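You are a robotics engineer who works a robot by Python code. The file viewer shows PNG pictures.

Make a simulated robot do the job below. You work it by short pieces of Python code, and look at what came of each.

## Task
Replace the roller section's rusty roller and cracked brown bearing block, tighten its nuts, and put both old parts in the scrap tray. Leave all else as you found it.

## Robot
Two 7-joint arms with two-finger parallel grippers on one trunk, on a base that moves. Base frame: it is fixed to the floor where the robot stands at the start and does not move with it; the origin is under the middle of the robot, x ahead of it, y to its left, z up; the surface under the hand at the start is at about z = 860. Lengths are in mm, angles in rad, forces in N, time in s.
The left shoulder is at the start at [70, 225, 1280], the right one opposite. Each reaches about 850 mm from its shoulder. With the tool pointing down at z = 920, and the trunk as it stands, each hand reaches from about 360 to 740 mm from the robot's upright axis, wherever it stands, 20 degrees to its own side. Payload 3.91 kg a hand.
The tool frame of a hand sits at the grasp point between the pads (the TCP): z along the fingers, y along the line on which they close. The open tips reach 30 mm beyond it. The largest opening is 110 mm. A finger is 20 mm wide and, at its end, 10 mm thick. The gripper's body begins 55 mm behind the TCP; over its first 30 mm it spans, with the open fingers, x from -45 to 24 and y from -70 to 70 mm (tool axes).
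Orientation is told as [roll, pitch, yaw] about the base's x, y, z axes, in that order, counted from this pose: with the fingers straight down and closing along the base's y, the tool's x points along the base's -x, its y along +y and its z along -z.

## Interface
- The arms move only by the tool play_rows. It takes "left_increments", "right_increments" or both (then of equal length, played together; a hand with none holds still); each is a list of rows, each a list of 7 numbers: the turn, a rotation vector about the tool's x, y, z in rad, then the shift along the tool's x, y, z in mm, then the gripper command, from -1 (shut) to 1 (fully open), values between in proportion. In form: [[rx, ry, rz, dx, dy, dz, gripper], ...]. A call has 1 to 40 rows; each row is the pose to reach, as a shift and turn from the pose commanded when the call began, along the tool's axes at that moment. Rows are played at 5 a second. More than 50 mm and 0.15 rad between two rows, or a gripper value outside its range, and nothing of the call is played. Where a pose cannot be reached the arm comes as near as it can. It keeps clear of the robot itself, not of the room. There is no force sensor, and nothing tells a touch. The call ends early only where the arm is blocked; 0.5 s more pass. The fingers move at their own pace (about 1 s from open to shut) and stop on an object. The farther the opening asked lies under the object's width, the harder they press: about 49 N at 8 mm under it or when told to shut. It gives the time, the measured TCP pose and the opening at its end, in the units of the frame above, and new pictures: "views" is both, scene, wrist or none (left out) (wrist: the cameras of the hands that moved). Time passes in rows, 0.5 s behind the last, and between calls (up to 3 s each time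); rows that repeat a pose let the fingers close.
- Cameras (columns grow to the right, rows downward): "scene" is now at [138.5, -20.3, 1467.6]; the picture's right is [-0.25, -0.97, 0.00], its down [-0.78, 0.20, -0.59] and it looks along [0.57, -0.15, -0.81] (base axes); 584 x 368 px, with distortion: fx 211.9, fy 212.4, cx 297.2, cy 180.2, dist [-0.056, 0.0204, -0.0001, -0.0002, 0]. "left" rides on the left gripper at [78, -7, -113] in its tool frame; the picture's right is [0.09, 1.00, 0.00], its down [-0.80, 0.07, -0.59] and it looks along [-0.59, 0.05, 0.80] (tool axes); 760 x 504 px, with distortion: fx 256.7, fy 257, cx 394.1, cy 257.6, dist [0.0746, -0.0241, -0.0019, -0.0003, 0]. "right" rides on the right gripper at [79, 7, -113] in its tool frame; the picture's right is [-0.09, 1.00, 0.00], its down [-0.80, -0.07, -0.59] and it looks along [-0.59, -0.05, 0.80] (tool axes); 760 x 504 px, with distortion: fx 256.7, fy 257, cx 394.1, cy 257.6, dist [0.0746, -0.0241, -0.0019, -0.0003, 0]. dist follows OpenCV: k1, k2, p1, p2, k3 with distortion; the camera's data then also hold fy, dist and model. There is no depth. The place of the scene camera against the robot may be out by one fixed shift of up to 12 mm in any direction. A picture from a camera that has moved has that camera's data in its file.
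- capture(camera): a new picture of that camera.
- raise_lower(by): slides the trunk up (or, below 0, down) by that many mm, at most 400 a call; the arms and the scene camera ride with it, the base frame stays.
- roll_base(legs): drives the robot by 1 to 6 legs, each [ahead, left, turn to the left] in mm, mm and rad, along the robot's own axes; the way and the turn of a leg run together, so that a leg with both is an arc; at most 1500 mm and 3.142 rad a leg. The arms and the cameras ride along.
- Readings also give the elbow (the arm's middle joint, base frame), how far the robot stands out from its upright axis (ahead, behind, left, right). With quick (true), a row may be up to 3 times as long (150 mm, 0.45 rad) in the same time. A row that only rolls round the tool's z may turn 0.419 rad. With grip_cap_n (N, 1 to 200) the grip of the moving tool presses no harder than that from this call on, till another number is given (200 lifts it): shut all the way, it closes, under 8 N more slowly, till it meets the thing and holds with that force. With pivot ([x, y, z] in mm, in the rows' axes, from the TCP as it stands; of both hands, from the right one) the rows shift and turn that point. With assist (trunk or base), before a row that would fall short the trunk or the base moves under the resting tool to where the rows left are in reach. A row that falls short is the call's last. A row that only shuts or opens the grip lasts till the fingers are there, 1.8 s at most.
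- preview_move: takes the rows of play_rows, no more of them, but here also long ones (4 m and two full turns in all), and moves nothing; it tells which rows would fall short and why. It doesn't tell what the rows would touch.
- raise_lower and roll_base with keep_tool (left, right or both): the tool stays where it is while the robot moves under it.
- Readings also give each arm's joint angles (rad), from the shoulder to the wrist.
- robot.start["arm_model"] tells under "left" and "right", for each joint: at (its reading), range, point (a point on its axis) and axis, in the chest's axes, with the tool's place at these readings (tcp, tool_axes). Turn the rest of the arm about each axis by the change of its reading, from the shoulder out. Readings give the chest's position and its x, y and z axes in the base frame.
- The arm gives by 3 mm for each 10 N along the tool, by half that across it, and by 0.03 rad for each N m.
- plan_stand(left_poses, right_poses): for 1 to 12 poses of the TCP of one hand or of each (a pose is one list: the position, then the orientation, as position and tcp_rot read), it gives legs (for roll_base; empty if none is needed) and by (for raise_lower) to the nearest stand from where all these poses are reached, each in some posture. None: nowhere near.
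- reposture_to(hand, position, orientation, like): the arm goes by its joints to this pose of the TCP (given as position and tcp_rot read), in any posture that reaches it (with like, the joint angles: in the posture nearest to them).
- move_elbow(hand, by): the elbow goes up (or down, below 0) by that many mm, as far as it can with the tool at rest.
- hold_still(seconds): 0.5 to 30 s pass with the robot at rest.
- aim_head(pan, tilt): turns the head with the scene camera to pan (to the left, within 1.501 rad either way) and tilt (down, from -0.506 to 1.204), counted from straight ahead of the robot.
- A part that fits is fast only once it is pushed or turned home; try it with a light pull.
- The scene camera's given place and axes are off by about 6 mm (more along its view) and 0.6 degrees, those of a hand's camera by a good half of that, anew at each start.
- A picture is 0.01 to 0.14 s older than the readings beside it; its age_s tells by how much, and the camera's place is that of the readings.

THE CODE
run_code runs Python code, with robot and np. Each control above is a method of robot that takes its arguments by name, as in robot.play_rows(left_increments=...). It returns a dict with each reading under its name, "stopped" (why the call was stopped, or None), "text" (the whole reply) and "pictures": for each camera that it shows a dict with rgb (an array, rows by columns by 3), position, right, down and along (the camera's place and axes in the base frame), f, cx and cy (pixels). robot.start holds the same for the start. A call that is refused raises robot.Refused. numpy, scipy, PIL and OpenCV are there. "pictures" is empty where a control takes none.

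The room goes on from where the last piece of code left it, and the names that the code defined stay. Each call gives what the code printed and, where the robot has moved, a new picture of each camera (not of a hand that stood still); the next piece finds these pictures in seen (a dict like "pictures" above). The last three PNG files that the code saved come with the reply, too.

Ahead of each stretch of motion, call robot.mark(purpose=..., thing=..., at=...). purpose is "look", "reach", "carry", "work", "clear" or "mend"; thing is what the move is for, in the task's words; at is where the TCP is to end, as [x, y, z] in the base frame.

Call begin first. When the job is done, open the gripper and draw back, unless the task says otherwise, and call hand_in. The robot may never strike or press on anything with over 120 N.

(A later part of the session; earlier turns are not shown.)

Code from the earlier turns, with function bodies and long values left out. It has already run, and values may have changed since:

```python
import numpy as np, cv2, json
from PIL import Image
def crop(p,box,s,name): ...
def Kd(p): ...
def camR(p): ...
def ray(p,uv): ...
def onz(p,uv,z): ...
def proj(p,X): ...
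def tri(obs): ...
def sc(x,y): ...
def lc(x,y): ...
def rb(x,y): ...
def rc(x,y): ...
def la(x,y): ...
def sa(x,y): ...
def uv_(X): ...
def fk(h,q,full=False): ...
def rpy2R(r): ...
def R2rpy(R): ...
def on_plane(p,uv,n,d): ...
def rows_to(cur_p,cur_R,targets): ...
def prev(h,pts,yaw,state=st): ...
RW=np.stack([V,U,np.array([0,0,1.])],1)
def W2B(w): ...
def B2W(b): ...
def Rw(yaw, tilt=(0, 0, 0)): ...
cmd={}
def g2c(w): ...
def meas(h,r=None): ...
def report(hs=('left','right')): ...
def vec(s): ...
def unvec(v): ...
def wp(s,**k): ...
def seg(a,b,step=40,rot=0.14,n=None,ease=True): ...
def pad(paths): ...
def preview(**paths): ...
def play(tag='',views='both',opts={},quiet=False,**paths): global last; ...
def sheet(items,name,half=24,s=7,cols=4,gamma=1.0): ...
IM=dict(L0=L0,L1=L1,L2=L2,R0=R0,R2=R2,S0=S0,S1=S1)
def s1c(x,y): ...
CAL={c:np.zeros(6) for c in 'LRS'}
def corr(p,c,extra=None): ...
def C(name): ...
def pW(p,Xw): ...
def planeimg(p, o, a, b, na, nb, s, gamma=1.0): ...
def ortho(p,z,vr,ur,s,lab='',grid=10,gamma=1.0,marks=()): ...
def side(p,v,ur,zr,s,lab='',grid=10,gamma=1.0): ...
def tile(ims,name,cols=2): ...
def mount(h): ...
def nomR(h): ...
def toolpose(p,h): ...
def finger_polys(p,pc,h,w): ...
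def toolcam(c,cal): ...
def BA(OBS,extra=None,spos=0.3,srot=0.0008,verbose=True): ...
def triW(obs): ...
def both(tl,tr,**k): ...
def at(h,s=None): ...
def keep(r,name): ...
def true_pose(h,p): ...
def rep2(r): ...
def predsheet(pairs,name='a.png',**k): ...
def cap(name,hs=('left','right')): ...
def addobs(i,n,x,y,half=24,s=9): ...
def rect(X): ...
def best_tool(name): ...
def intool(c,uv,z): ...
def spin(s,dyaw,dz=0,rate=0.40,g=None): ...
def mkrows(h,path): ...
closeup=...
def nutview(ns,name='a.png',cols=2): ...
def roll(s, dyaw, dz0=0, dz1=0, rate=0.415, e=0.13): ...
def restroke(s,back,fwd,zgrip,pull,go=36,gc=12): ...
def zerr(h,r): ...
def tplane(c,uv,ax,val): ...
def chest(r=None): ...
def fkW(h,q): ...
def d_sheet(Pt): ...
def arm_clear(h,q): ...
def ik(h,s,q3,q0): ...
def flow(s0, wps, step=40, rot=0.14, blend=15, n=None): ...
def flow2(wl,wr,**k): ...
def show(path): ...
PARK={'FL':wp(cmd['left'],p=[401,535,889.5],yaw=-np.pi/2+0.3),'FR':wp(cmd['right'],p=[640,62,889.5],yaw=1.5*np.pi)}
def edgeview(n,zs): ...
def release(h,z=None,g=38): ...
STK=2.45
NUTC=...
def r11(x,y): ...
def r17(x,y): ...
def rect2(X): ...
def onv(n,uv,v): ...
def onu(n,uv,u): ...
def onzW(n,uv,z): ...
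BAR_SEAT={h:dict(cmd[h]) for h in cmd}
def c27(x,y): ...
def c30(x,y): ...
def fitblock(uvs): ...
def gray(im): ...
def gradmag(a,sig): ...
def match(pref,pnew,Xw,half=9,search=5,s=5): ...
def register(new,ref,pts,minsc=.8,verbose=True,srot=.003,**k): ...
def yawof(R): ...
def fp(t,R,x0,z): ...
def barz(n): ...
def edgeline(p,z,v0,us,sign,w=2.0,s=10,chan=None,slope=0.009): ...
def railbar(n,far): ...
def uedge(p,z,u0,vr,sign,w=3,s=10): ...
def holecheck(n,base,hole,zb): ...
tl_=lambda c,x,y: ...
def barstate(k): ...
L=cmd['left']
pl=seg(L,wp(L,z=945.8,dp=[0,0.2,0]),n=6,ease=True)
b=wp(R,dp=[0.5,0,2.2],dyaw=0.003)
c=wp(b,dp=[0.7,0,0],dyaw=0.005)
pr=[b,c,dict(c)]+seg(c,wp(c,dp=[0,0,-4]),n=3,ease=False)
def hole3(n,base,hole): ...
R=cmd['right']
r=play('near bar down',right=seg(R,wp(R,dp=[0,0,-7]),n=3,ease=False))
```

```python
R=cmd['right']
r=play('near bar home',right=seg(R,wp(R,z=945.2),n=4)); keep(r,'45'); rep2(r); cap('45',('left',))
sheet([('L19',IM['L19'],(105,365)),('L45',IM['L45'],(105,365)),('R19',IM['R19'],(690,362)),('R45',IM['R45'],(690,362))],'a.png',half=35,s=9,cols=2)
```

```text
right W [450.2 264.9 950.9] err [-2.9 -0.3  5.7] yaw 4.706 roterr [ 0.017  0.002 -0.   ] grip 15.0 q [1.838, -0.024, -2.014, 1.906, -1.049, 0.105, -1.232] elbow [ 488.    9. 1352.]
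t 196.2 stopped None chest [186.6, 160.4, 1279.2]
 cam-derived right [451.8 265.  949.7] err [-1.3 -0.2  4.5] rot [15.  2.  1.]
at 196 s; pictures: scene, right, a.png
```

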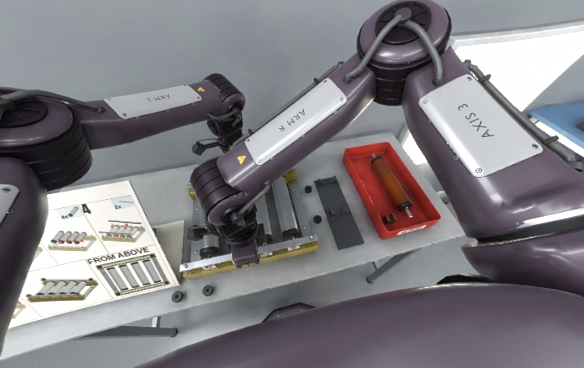

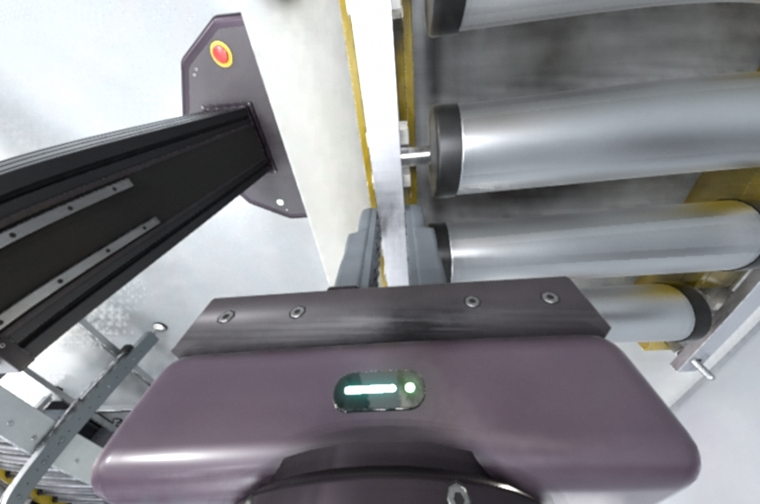

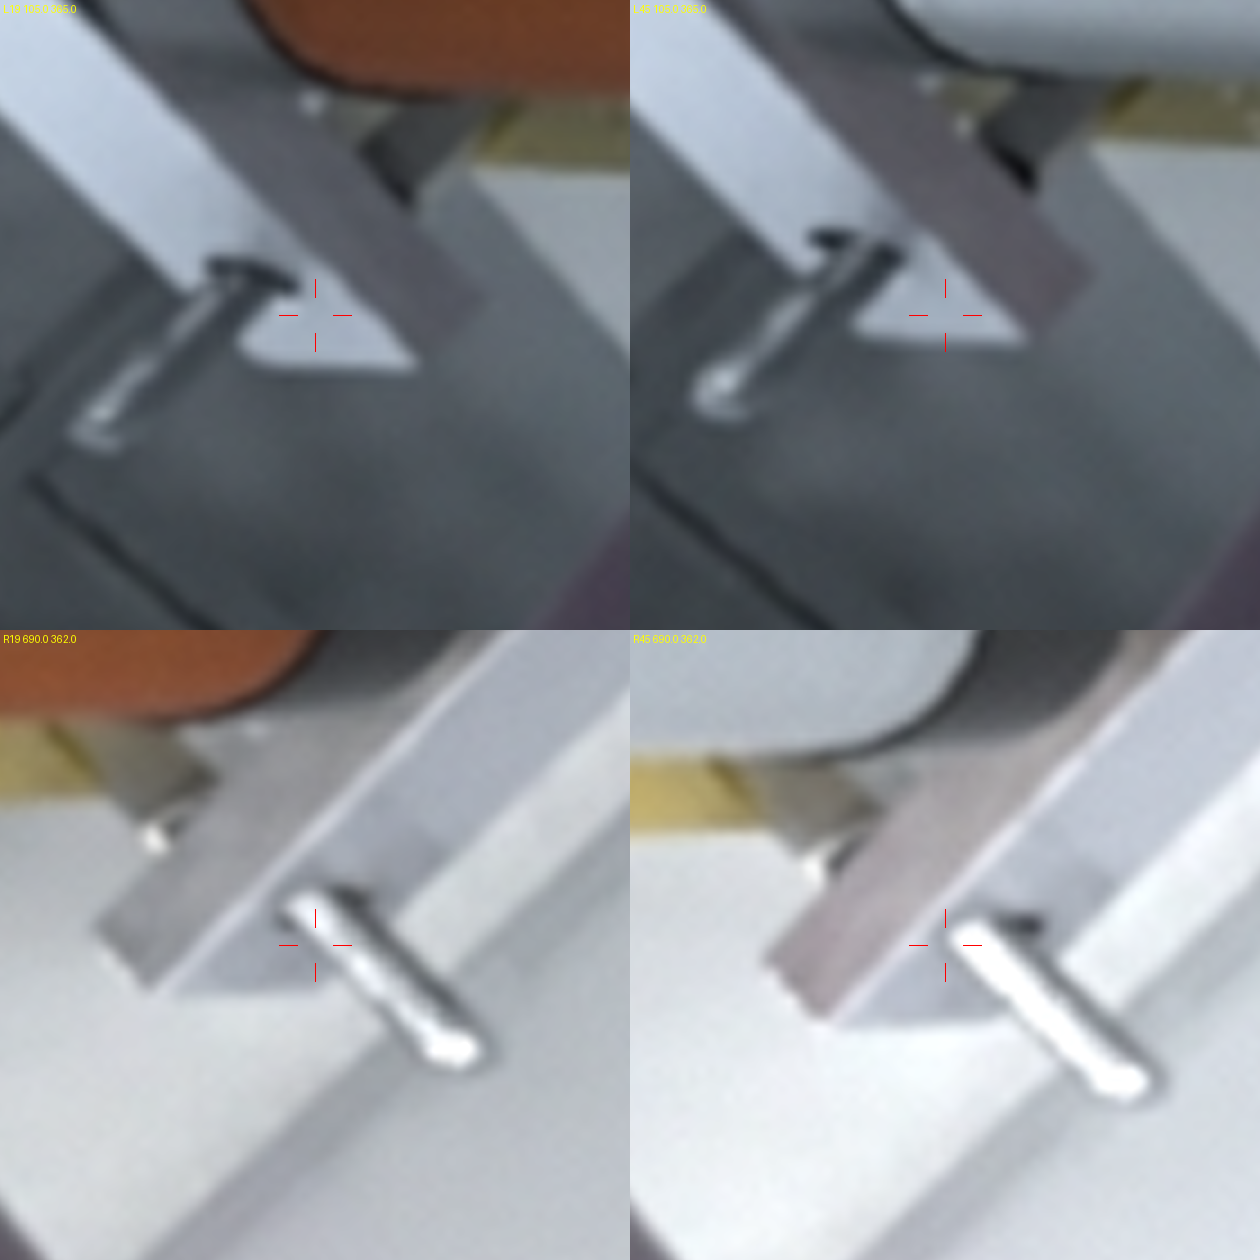

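```python
L=cmd['left'];R=cmd['right']
pl=[wp(L,dp=[0,0,3]),wp(L,dp=[0,0,3],g=27)]; pr=[wp(R,dp=[0,0,3]),wp(R,dp=[0,0,3],g=27)]
tl=wp(PARK['NL'],z=922,g=38); tr=wp(PARK['NR'],z=922,g=38)
pl+=flow(pl[-1],[wp(pl[-1],z=995,step=22,blend=12),wp(tl,p=[540,325,1000],yaw=-0.9,g=34,blend=60),wp(tl,z=992,blend=14),wp(tl,step=25)])
pr+=flow(pr[-1],[wp(pr[-1],z=995,step=22,blend=12),wp(tr,z=992,blend=14,step=30),wp(tr,step=18)],n=len(pl)-3)
for i in range(max(len(pl),len(pr))): print(pl[min(i,len(pl)-1)]['p'].round(0),round(pl[i]['yaw'],2),pr[min(i,len(pr)-1)]['p'].round(0))
txt=preview(left=pl,right=pr); print(txt)
if txt.startswith('every'):
    robot.mark(purpose='reach',thing='near nuts',at=at('left',PARK['NL']))
    r=play('hover parked near nuts',left=pl,right=pr); keep(r,'46'); rep2(r)
    def nutortho(n,c,z=873.5):
        t=best_tool(n)[0]; return ortho(C(n),z,(c[0]-22,c[0]+22),(c[1]-22,c[1]+22),12,n,gamma=.6,marks=[(t[0],t[1],12.5)])
    tile([nutortho('L46',(402,392)),nutortho('R46',(523,62))],'a.png')
```

```text
[702. 264. 949.] -1.57 [453. 265. 948.]
[702. 264. 949.] -1.57 [453. 265. 948.]
[702. 264. 959.] -1.57 [453. 265. 959.]
[702. 264. 980.] -1.57 [453. 265. 981.]
[686. 270. 995.] -1.51 [458. 251. 995.]
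[654. 282. 996.] -1.37 [468. 223. 994.]
[622. 294. 997.] -1.24 [478. 195. 994.]
[590. 306. 998.] -1.11 [488. 168. 994.]
[558. 319. 999.] -0.98 [497. 140. 993.]
[526. 333. 999.] -0.84 [507. 112. 993.]
[493. 348. 997.] -0.71 [517.  85. 992.]
[460. 364. 995.] -0.58 [525.  63. 984.]
[427. 380. 993.] -0.45 [525.  62. 966.]
[402. 392. 981.] -0.35 [525.  62. 948.]
[402. 392. 957.] -0.35 [525.  62. 931.]
[402. 392. 934.] -0.35 [525.  62. 922.]
[402. 392. 922.] -0.35 [525.  62. 922.]
every row is in reach
left W [400.9 390.9 919.9] err [-1.1 -1.1 -2.1] yaw -0.350 roterr [-0.006  0.    -0.003] grip 37.9 q [1.592, 0.93, -2.035, 2.405, -1.243, -0.321, 2.634] elbow [ 389.  664. 1275.]
right W [524.7  60.9 927.4] err [-0.3 -1.1  5.4] yaw 4.712 roterr [-0.002  0.003  0.005] grip 38.2 q [1.855, 0.604, -2.224, 2.023, -1.035, 0.007, -1.799] elbow [ 447. -175. 1340.]
t 201.4 stopped None chest [186.8, 160.9, 1279.0]
 cam-derived left [400.6 392.  920.1] err [-1.4 -0.  -1.9] rot [-6. -0. -5.]
 cam-derived right [524.   61.3 927.1] err [-1.  -0.7  5.1] rot [-2.  4.  6.]
at 201 s; pictures: scene, right, left, a.png
```

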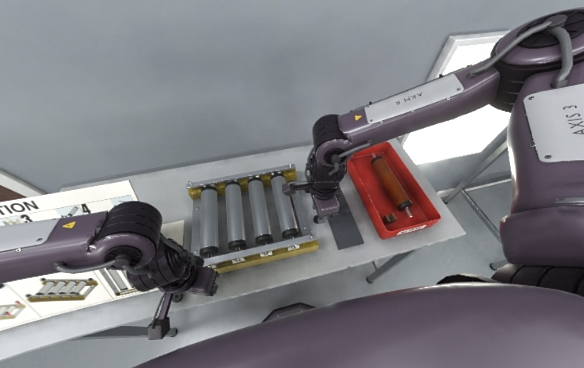

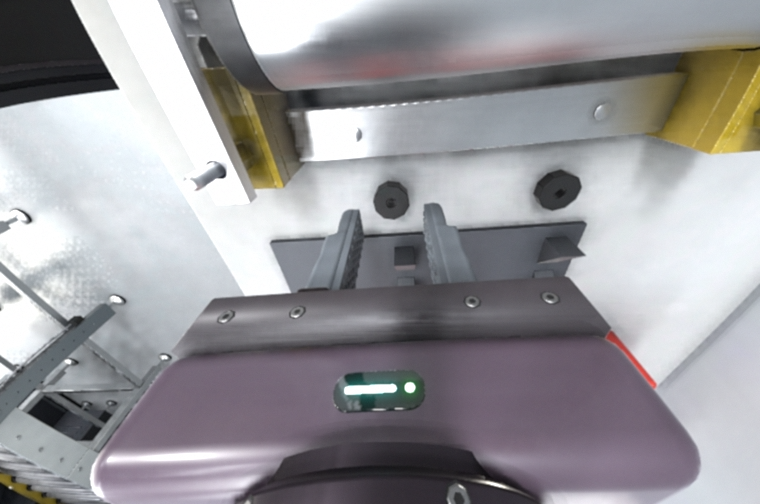

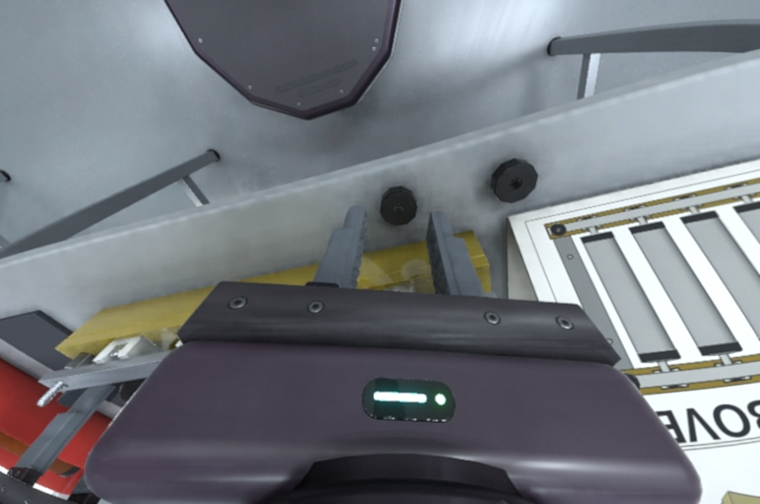

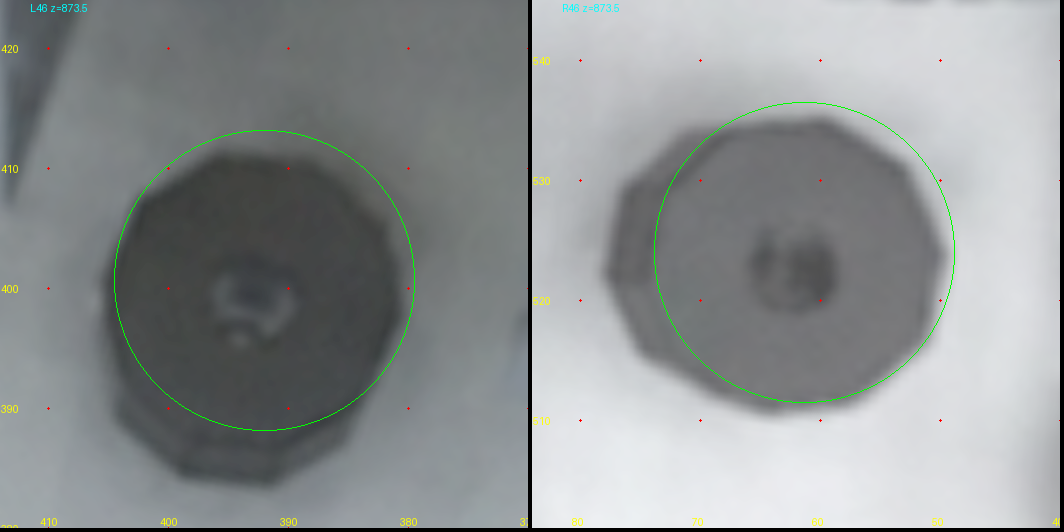

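```python
L=cmd['left'];R=cmd['right']
tl=wp(wp(L,dp=[-1.6,0.8,0]),z=894.8); tr=wp(wp(R,dp=[-0.8,0.8,0]),z=890.3)
pp=both(tl,tr,step=11)
for h in pp: pp[h]+=[wp(pp[h][-1],g=12)]
r=play('grip parked near nuts',views='wrist',**pp); keep(r,'47'); rep2(r)
nutview(['L16_1','L47','R16_1','R47'])
```

```text
left W [399.8 391.  893.8] err [-0.6 -1.8 -1. ] yaw -0.350 roterr [-0.004  0.003 -0.003] grip 22.7 q [1.522, 0.911, -2.068, 2.351, -1.185, -0.389, 2.583] elbow [ 389.  662. 1258.]
right W [522.7  62.1 894.1] err [-1.5 -0.7  3.8] yaw 4.712 roterr [-0.002  0.004  0.005] grip 22.9 q [1.737, 0.606, -2.199, 1.97, -1.028, -0.07, -1.843] elbow [ 447. -172. 1309.]
t 203.5 stopped None chest [187.3, 161.4, 1277.6]
 cam-derived left [400.3 390.6 893.3] err [-0.1 -2.2 -1.5] rot [-6.  3. -5.]
 cam-derived right [522.9  61.  892.1] err [-1.3 -1.8  1.8] rot [-1.  4.  6.]
at 203 s; pictures: scene, right, left, a.png
```

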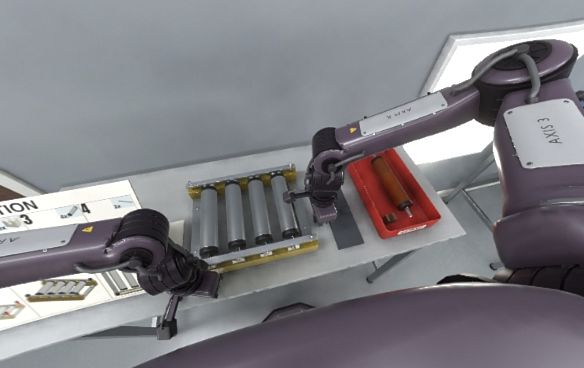

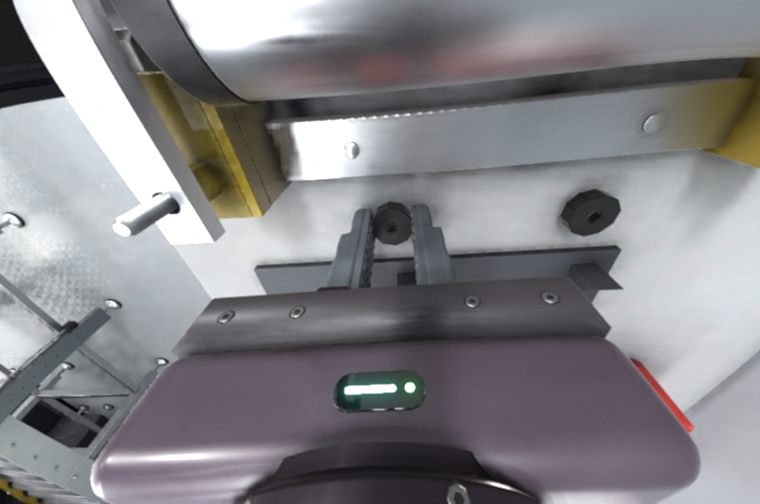

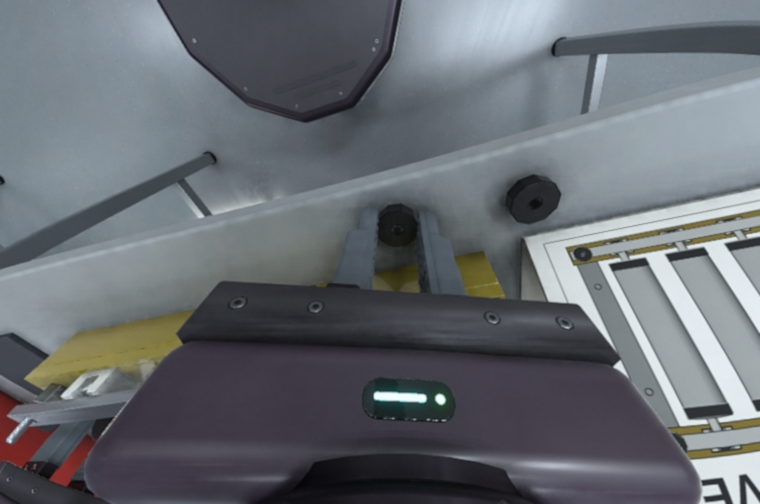

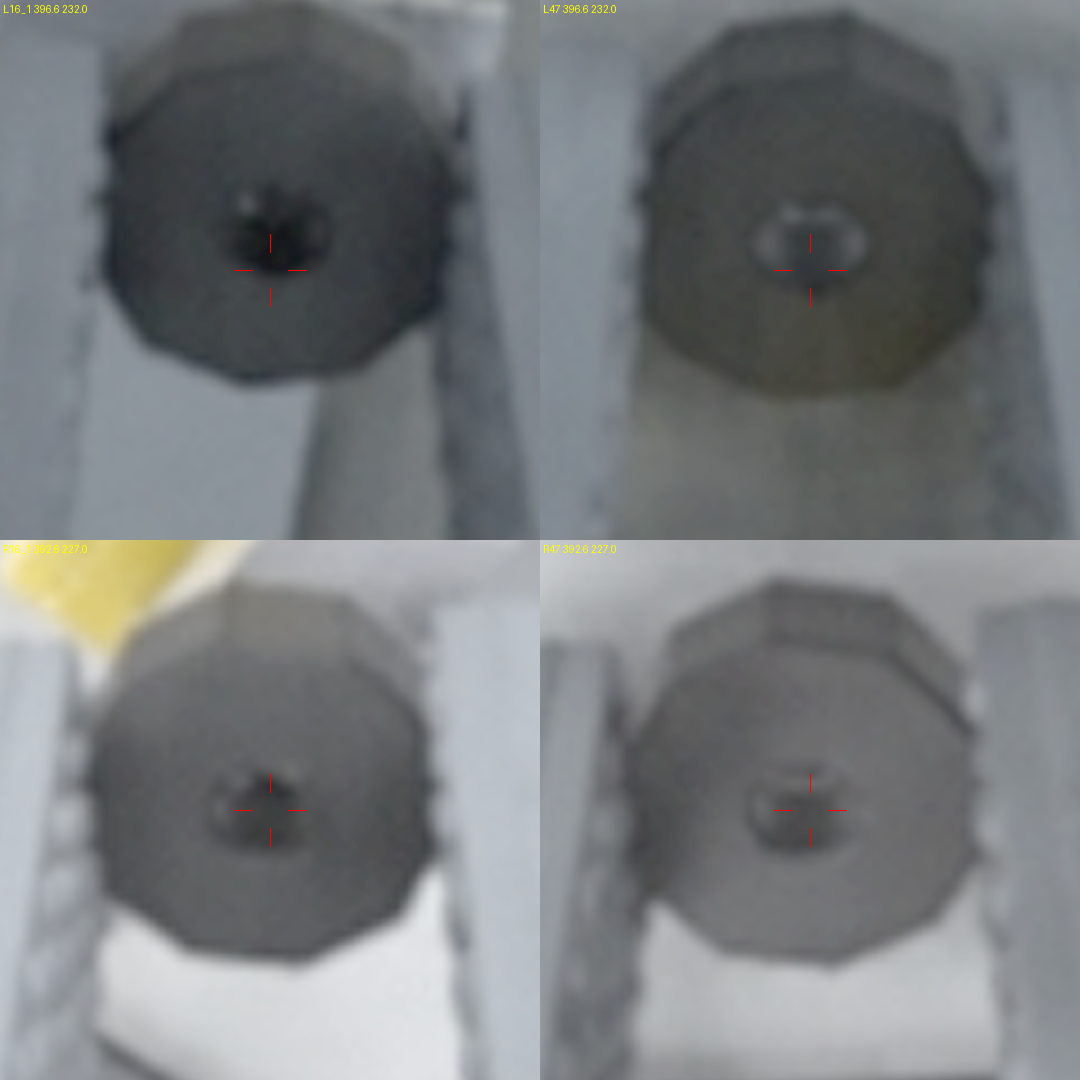

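```python
L=cmd['left'];R=cmd['right']
tl=wp(L,p=[NUTC['NL'][0]-1.0,NUTC['NL'][1],980.5],yaw=0.05); tr=wp(R,p=[*NUTC['NR'],979],yaw=5.45)
pp=flow2([wp(L,z=992,step=28,blend=12),wp(tl,z=992,blend=8),wp(tl,step=7)],[wp(R,z=992,step=28,blend=12),wp(tr,z=992,blend=8),wp(tr,step=7)])
txt=preview(**pp); print(len(pp['left']),txt)
if txt.startswith('every'):
    robot.mark(purpose='carry',thing='near nuts',at=at('left',wp(tl,z=964)))
    r=play('near nuts over studs',**pp); keep(r,'48'); rep2(r)
    ptsNL=[onzW('L16_1',q,z) for q,z in (((468,118),873),((454,158),870),((420,163),902),((308,176),917),((342,180),917),((55,143),917),((110,148),917))]
    ptsNR=[onzW('R16_1',q,z) for q,z in (((420,150),917),((447,113),917),((368,200),902),((322,222),864),((520,20),917),((438,215),869.5))]
    for n,ref,pts in (('L48','L16_1',ptsNL),('R48','R16_1',ptsNR)):
        t,Rr=register(n,ref,pts,half=7); t0,R0r=best_tool(ref); print(n,'ref',t0.round(2),'now',t.round(2),'nut-height diff',((t+Rr@[0,0,33])-(t0+R0r@[0,0,33])).round(2))
    closeup(['L48','R48'],g=.7)
```

```text
11 every row is in reach
left W [451.6 423.8 981.6] err [-0.5  0.   1.1] yaw 0.050 roterr [-0.001  0.002 -0.001] grip 22.7 q [1.81, 1.049, -1.979, 2.365, -1.346, -0.059, 2.901] elbow [ 355.  685. 1313.]
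right W [449.4 107.5 981.1] err [-2.9 -0.7  2.1] yaw 5.450 roterr [-0.002  0.004 -0.001] grip 22.9 q [1.934, 0.538, -2.07, 2.292, -1.14, 0.042, -2.19] elbow [ 447. -151. 1366.]
t 206.0 stopped None chest [186.8, 160.9, 1278.2]
 cam-derived left [451.5 422.3 980.7] err [-0.6 -1.5  0.2] rot [-2.  1. -3.]
 cam-derived right [450.4 107.9 980.3] err [-1.8 -0.3  1.3] rot [-2.  6. -1.]
   [404. 468. 873.] [-1.19 -2.4 ] 0.92
   [432. 466. 870.] [-1.48 -2.35] 1.0
   [429. 437. 902.] [-1.07 -1.97] 0.99
   [443. 365. 917.] [-1.23 -2.76] 0.99
   [442. 387. 917.] [-1.42 -2.28] 0.98
   [444. 222. 917.] [-1.37 -4.12] 0.98
   [443. 253. 917.] [-1.2  -4.15] 0.98
L48 registered on 7 pts, res px [ 0.3 -0.2 -0.   0.3 -0.3 -0.3  0.2  0.  -0.3  0.3 -0.2  0.   0.5 -0.1] corr [1.22 0.83 1.83] [-0.5  4.7  0.5]
L48 ref [455.97 424.44 969.66] now [453.01 424.35 979.78] nut-height diff [-3.21 -0.05 10.13]
   [441. 146. 917.] [2.15 0.46] 0.96
   [440. 169. 917.] [2.03 0.7 ] 0.97
   [437.  93. 902.] [1.72 2.  ] 0.9
   [421.  31. 864.] [1.94 1.08] 0.99
   [441. 215. 917.] [1.69 3.12] 0.89
   [501. 107. 870.] [1.84 0.96] 0.95
R48 registered on 6 pts, res px [ 0.3 -1.5  0.8 -2.1 -0.9  1.3 -0.4  0.  -0.5  0.5  1.  -0. ] corr [-0.4  -2.64  2.67] [-7.2 -8.  -1.3]
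R48 ref [449.92 107.1  968.54] now [449.39 106.72 977.21] nut-height diff [-0.51 -0.56  8.67]
at 206 s; pictures: scene, right, left, a.png
```

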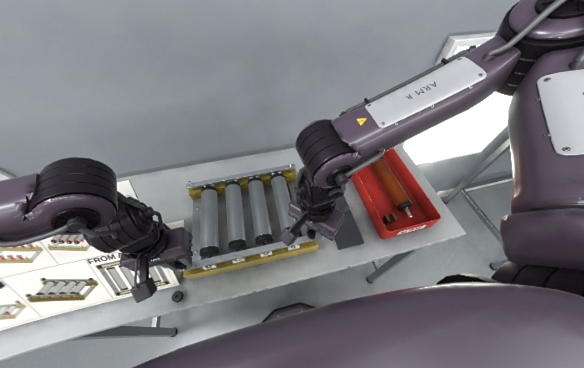

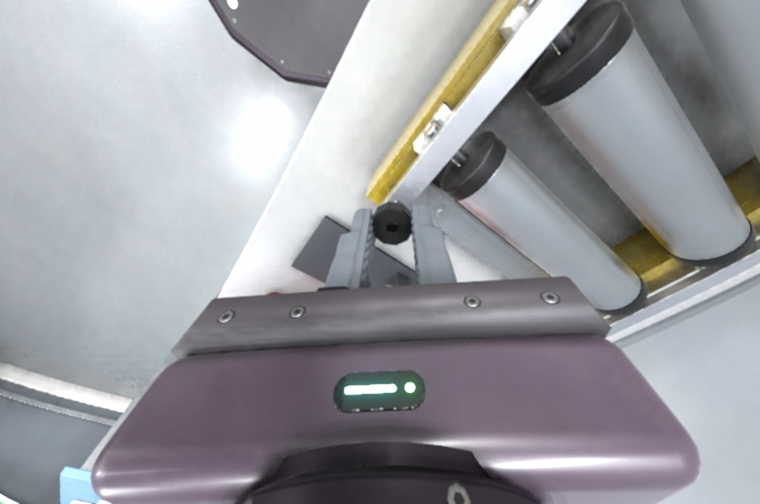

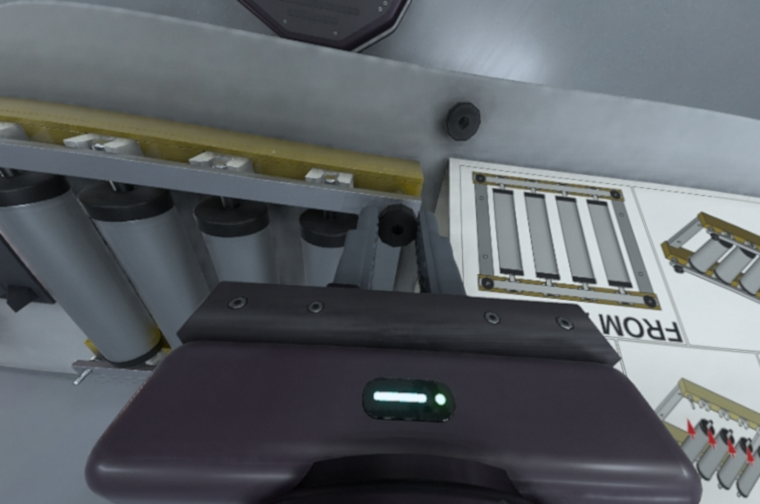

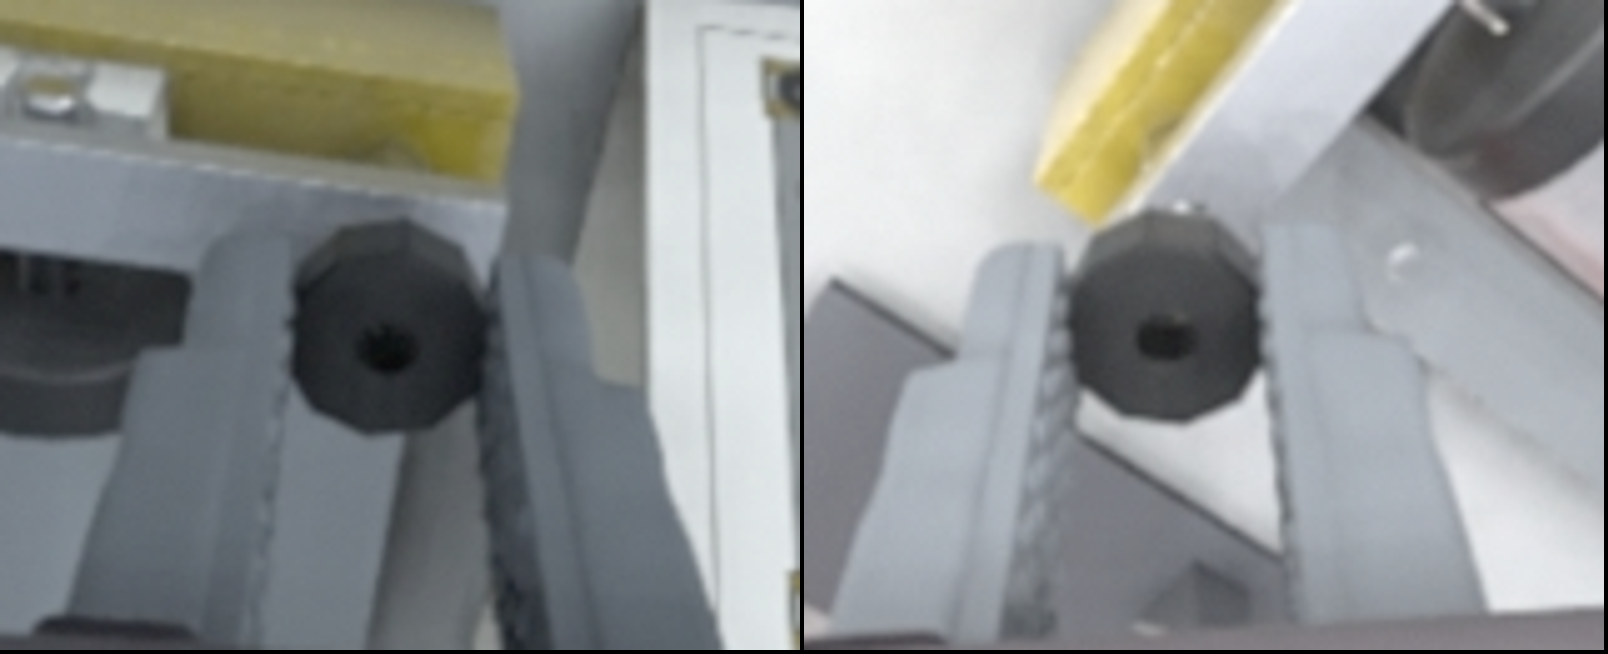

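```python
ptsNR=[onzW('R16_1',q,z) for q,z in (((365,203),902),((322,222),864),((438,215),869.5),((544,88),905),((640,270),905),((745,172),902),((415,152),915))]
t,Rr=register('R48','R16_1',ptsNR,half=5); t0,R0r=best_tool('R16_1'); print('nut-height diff',((t+Rr@[0,0,33])-(t0+R0r@[0,0,33])).round(2))
tc=toolcam('R',CAL['R'])
ring=[proj(tc,[(0.3+3*np.cos(a),3*np.sin(a),z) for a in np.linspace(0,2*np.pi,30)]) for z in (54.5,)]
sheet([('R48',IM['R48'],(393,205),ring)],'a.png',half=20,s=20,cols=1)
tile([ortho(C('R16_1'),902,(410,520),(20,250),5,'ref'),ortho(C('R48'),902,(410,520),(20,250),5,'now')],'b.png',1)
```

```text
[436.  90. 902.] [ 3.34 -3.82] 0.78
   [421.  31. 864.] [1.98 1.09] 0.99
   [501. 107. 870.] [1.85 0.99] 0.97
   [478. 210. 905.] [1.67 1.72] 0.95
   [656. 182. 905.] [4.73 0.65] 0.93
   [627. 262. 902.] None 0.0
   [440. 143. 915.] [2.02 0.52] 0.97
R48 registered on 5 pts, res px [-0.4 -0.   0.1  0.3 -0.   1.2  0.1 -0.5  0.  -0.7] corr [-1.04 -0.81  0.73] [-0.8 -3.2 -3.6]
nut-height diff [-8.000e-01  1.000e-02  1.081e+01]
at 206 s; pictures: a.png, b.png
```

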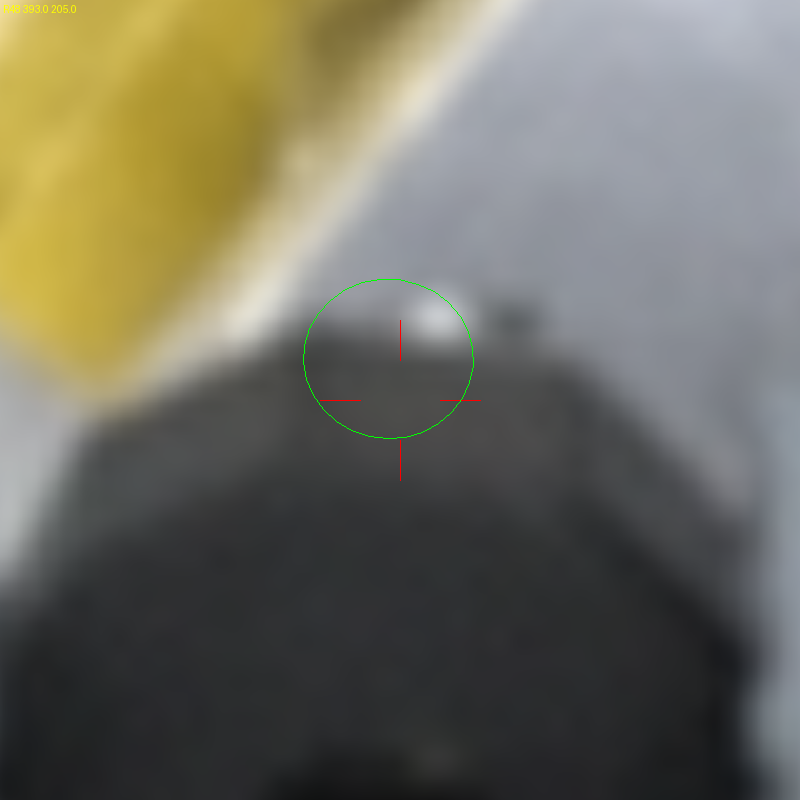

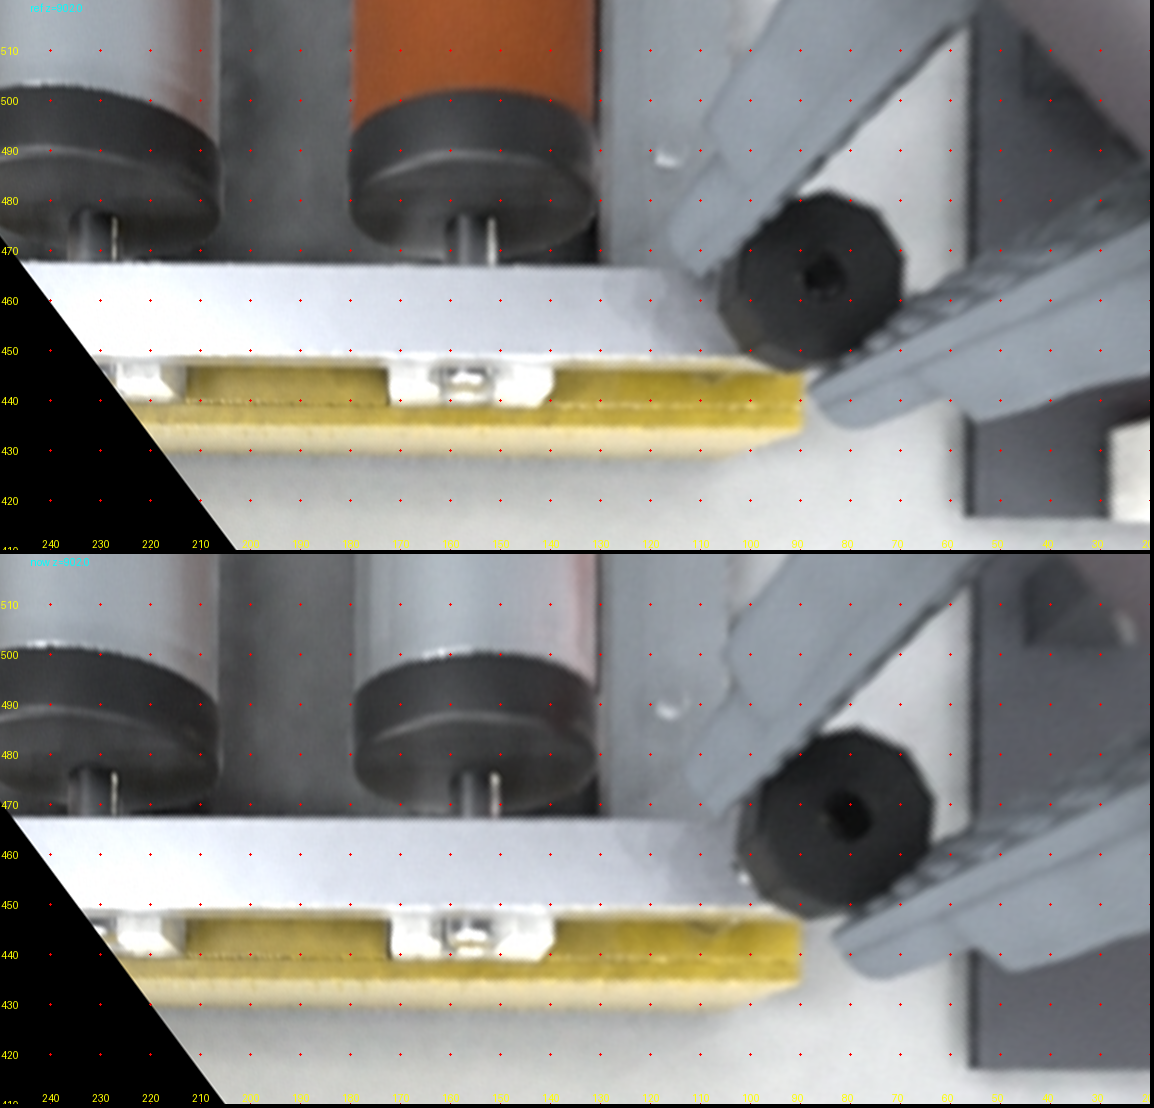

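```python
L=cmd['left'];R=cmd['right']
a=wp(L,dp=[2.1,0,-2]); b=wp(R,dp=[1.1,0.3,-1.5])
pl=[a]+seg(a,wp(a,z=970),n=3,ease=False); pr=[b]+seg(b,wp(b,z=968.5),n=3,ease=False)
r=play('near nuts enter',left=pl,right=pr,views='wrist'); keep(r,'49'); rep2(r)
nutview(['L48','L49','R48','R49'])
```

```text
left W [454.3 424.  970.5] err [0.1 0.3 0.5] yaw 0.050 roterr [-0.002  0.001 -0.004] grip 22.7 q [1.784, 1.042, -1.991, 2.344, -1.325, -0.089, 2.885] elbow [ 359.  687. 1309.]
right W [452.1 109.  969.3] err [-1.3  0.5  0.8] yaw 5.450 roterr [-0.     0.005 -0.001] grip 22.9 q [1.906, 0.527, -2.089, 2.269, -1.126, 0.012, -2.206] elbow [ 457. -149. 1359.]
t 207.1 stopped None chest [186.6, 161.1, 1278.2]
 cam-derived left [453.9 424.  970.8] err [-0.2  0.2  0.8] rot [ 1.  1. -3.]
 cam-derived right [452.5 108.  969.1] err [-0.8 -0.5  0.6] rot [ 0.  6. -1.]
at 207 s; pictures: scene, right, left, a.png
```

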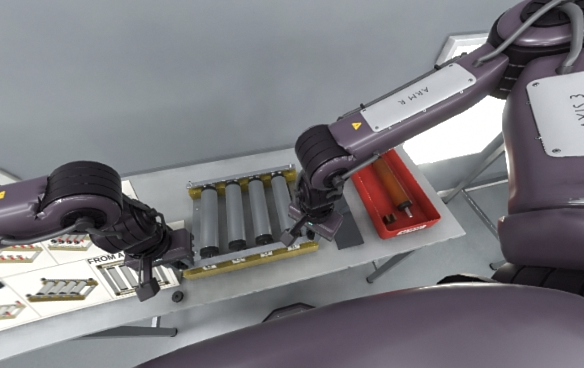

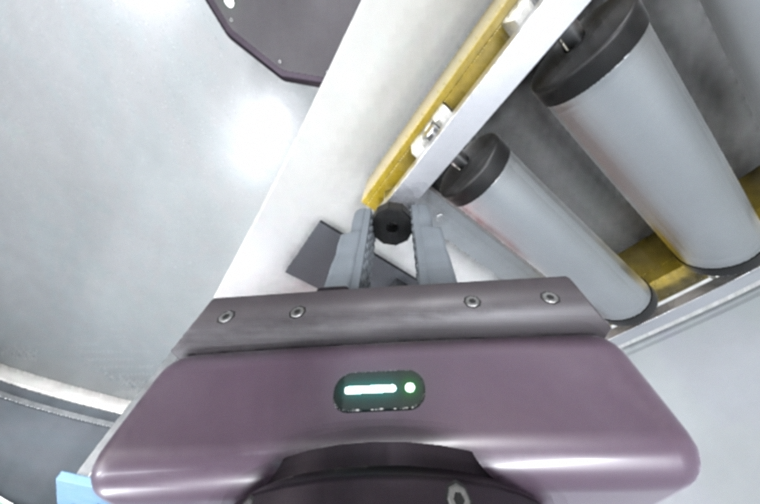

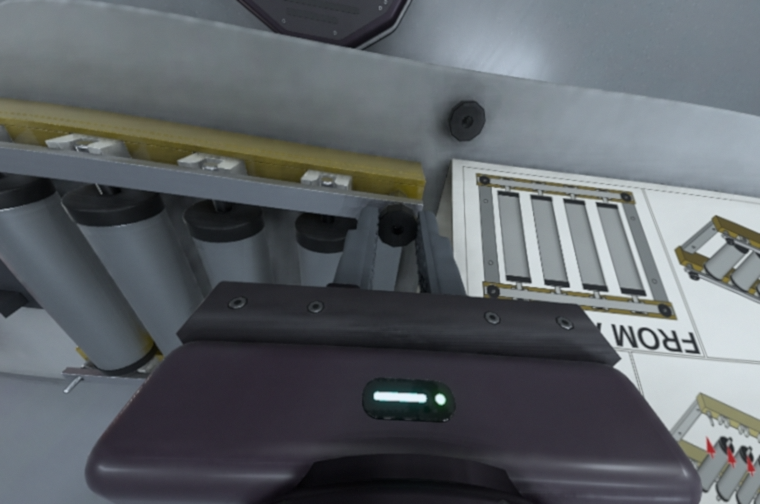

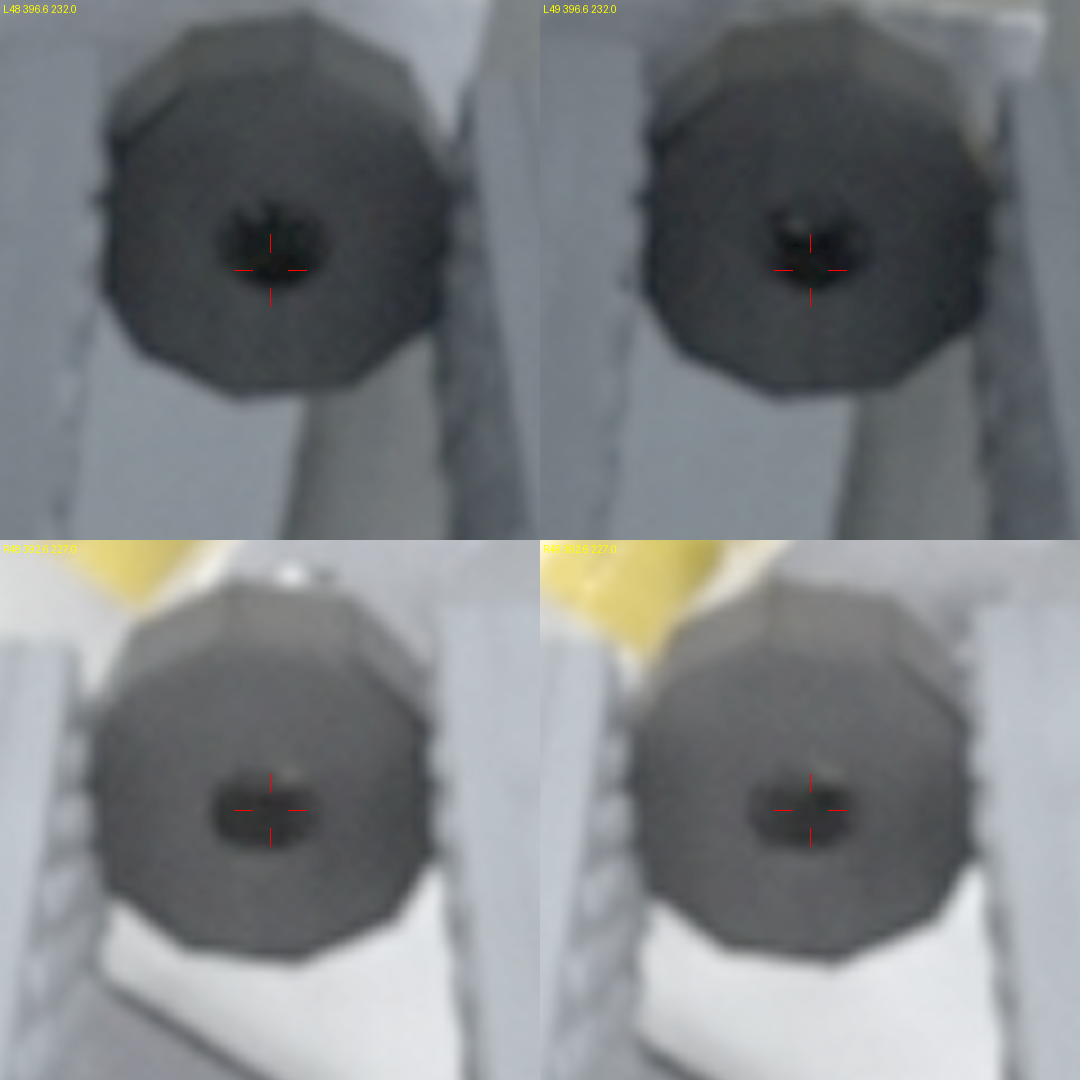

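```python
L=cmd['left'];R=cmd['right']
pl=seg(L,wp(L,z=960.5,dp=[-0.6,0,0]),n=3,ease=False); pr=seg(R,wp(R,z=960,dp=[-0.7,-0.2,0]),n=3,ease=False)
pl+=[dict(pl[-1])]; pr+=[dict(pr[-1])]
pl+=roll(pl[-1],-STK); pr+=roll(pr[-1],-STK)
robot.mark(purpose='work',thing='near nuts',at=at('left',pl[-1]))
r=play('screw near 1',left=pl,right=pr,views='wrist'); keep(r,'50'); rep2(r)
nutview(['L16_0','L50','R16_0','R50'])
```

```text
left W [452.  423.  965.6] err [-1.6 -0.8  5.1] yaw -2.400 roterr [-0.001  0.    -0.002] grip 22.7 q [1.902, 1.004, -2.145, 2.34, -1.236, -0.075, 0.442] elbow [ 364.  680. 1326.]
right W [449.  108.2 965.2] err [-3.6 -0.1  5.2] yaw 3.000 roterr [0.001 0.005 0.001] grip 22.9 q [1.782, 0.571, -1.976, 2.25, -1.234, -0.035, 0.206] elbow [ 454. -159. 1325.]
t 210.0 stopped None chest [184.9, 161.8, 1278.2]
 cam-derived left [453.4 423.5 964.8] err [-0.2 -0.2  4.3] rot [-3. -2. -3.]
 cam-derived right [449.4 108.3 964. ] err [-3.2 -0.   4. ] rot [0. 5. 6.]
at 210 s; pictures: scene, right, left, a.png
```

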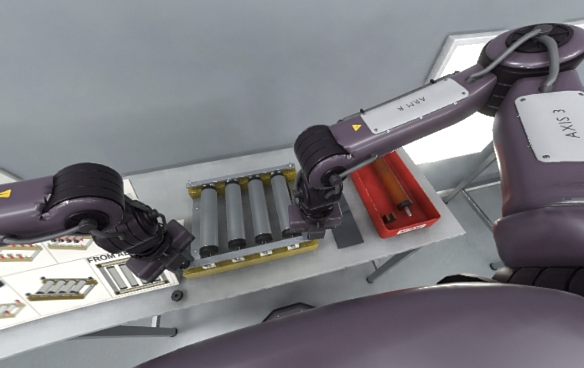

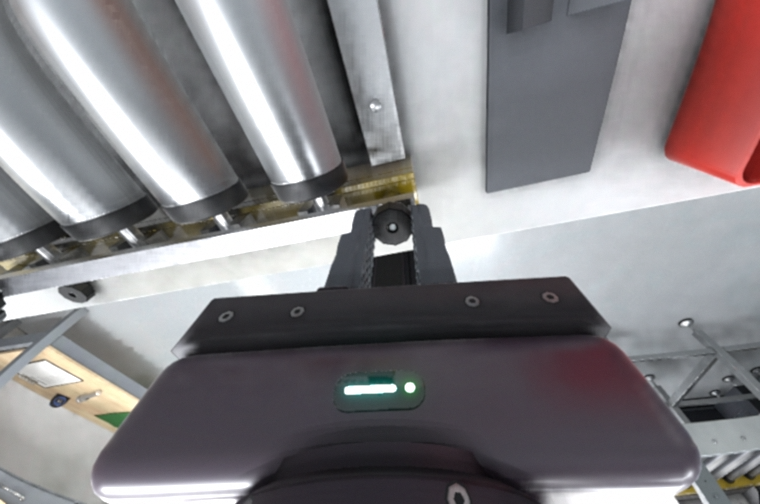

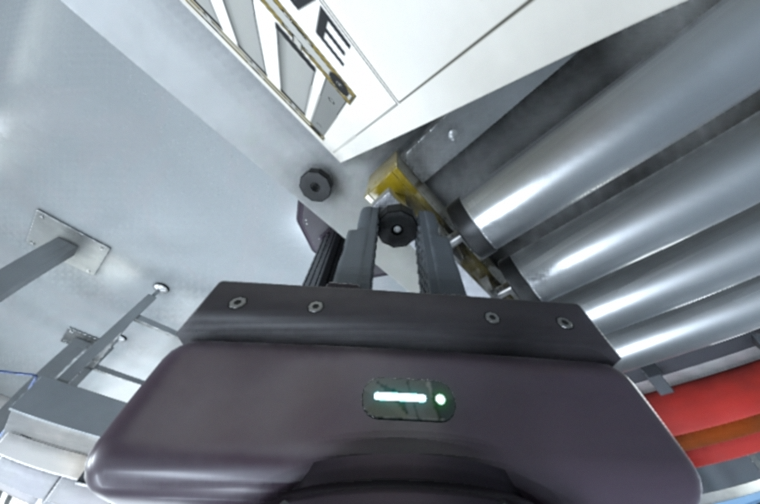

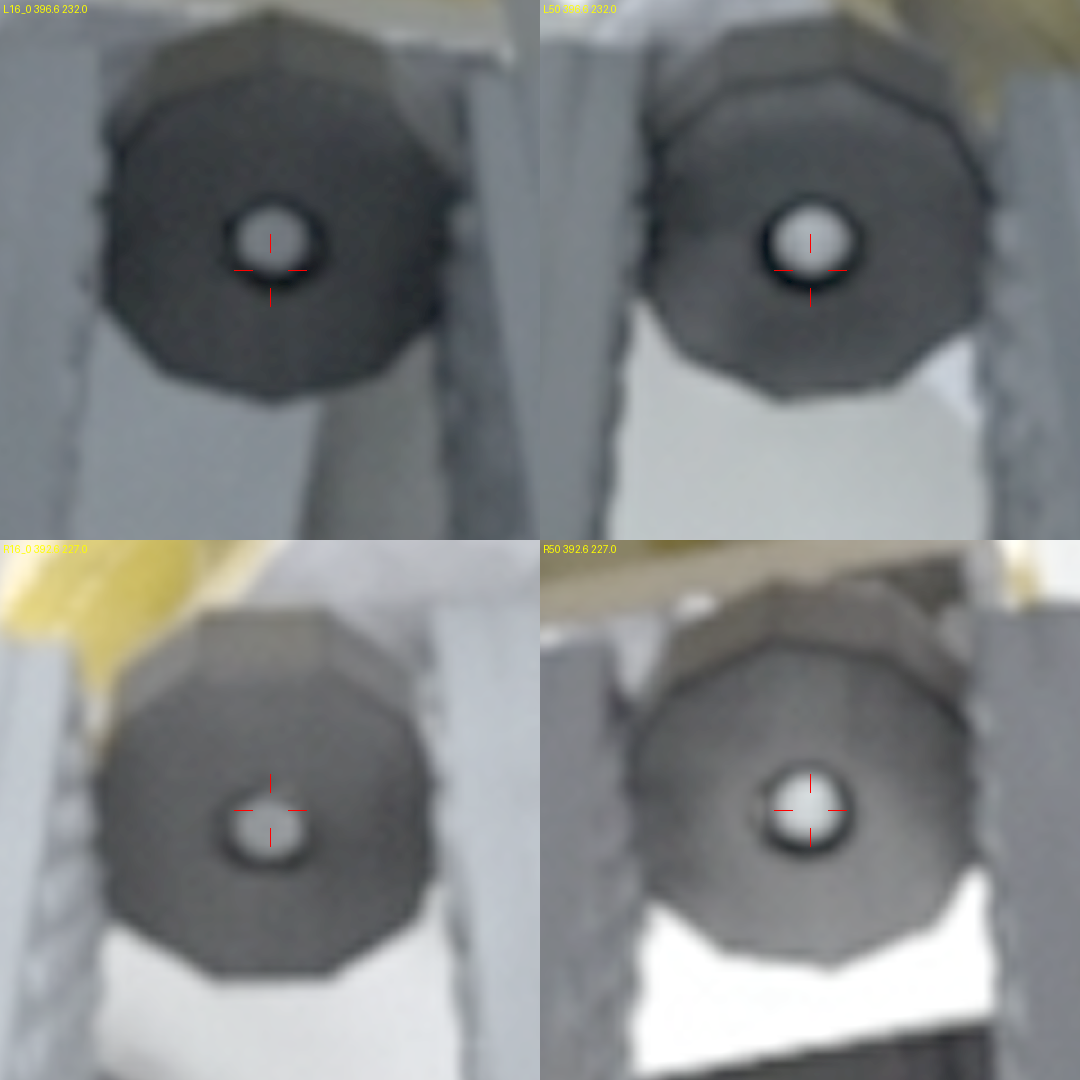

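```python
cmd_l=wp(cmd['left'],p=[*NUTC['NL'],960.5]); 
def cw(s,stk,zg,push,xy=None,end=0):
    p=[wp(s,g=36)]
    b=roll(p[-1],stk,dz0=zg-s['p'][2])
    if xy is not None: b=[wp(x,p=[xy[0],xy[1],x['p'][2]]) for x in b]
    p+=b+[wp(b[-1],g=12)]
    return p+roll(p[-1],-stk,dz0=-push,dz1=end)
pl=cw(cmd['left'],STK,963.5,3,NUTC['NL']); pr=cw(cmd['right'],STK,963,3,NUTC['NR']+[-0.3,0])
pl+=cw(pl[-1],STK,963.2,3,end=7); pr+=cw(pr[-1],STK,962.7,3,end=7)
r=play('screw near 3',left=pl,right=pr,views='wrist'); keep(r,'51'); print([round(zerr(h,r),1) for h in cmd])
nutview(['L50','L51','R50','R51'])
```

```text
left W [453.4 424.  962.8] err [ 0.3  0.2 -4.4] yaw -2.400 roterr [-0.003  0.007  0.   ] grip 22.7 q [1.899, 1.0, -2.157, 2.34, -1.227, -0.079, 0.443] elbow [ 365.  678. 1326.]
right W [450.3 107.6 965.4] err [-1.6 -0.6 -1.3] yaw 3.000 roterr [-0.002  0.002 -0.001] grip 23.0 q [1.766, 0.576, -1.962, 2.258, -1.25, -0.052, 0.216] elbow [ 452. -162. 1323.]
t 220.2 stopped None chest [188.4, 161.2, 1278.9]
[np.float64(-5.3), np.float64(-2.3)]
at 220 s; pictures: scene, a.png
```

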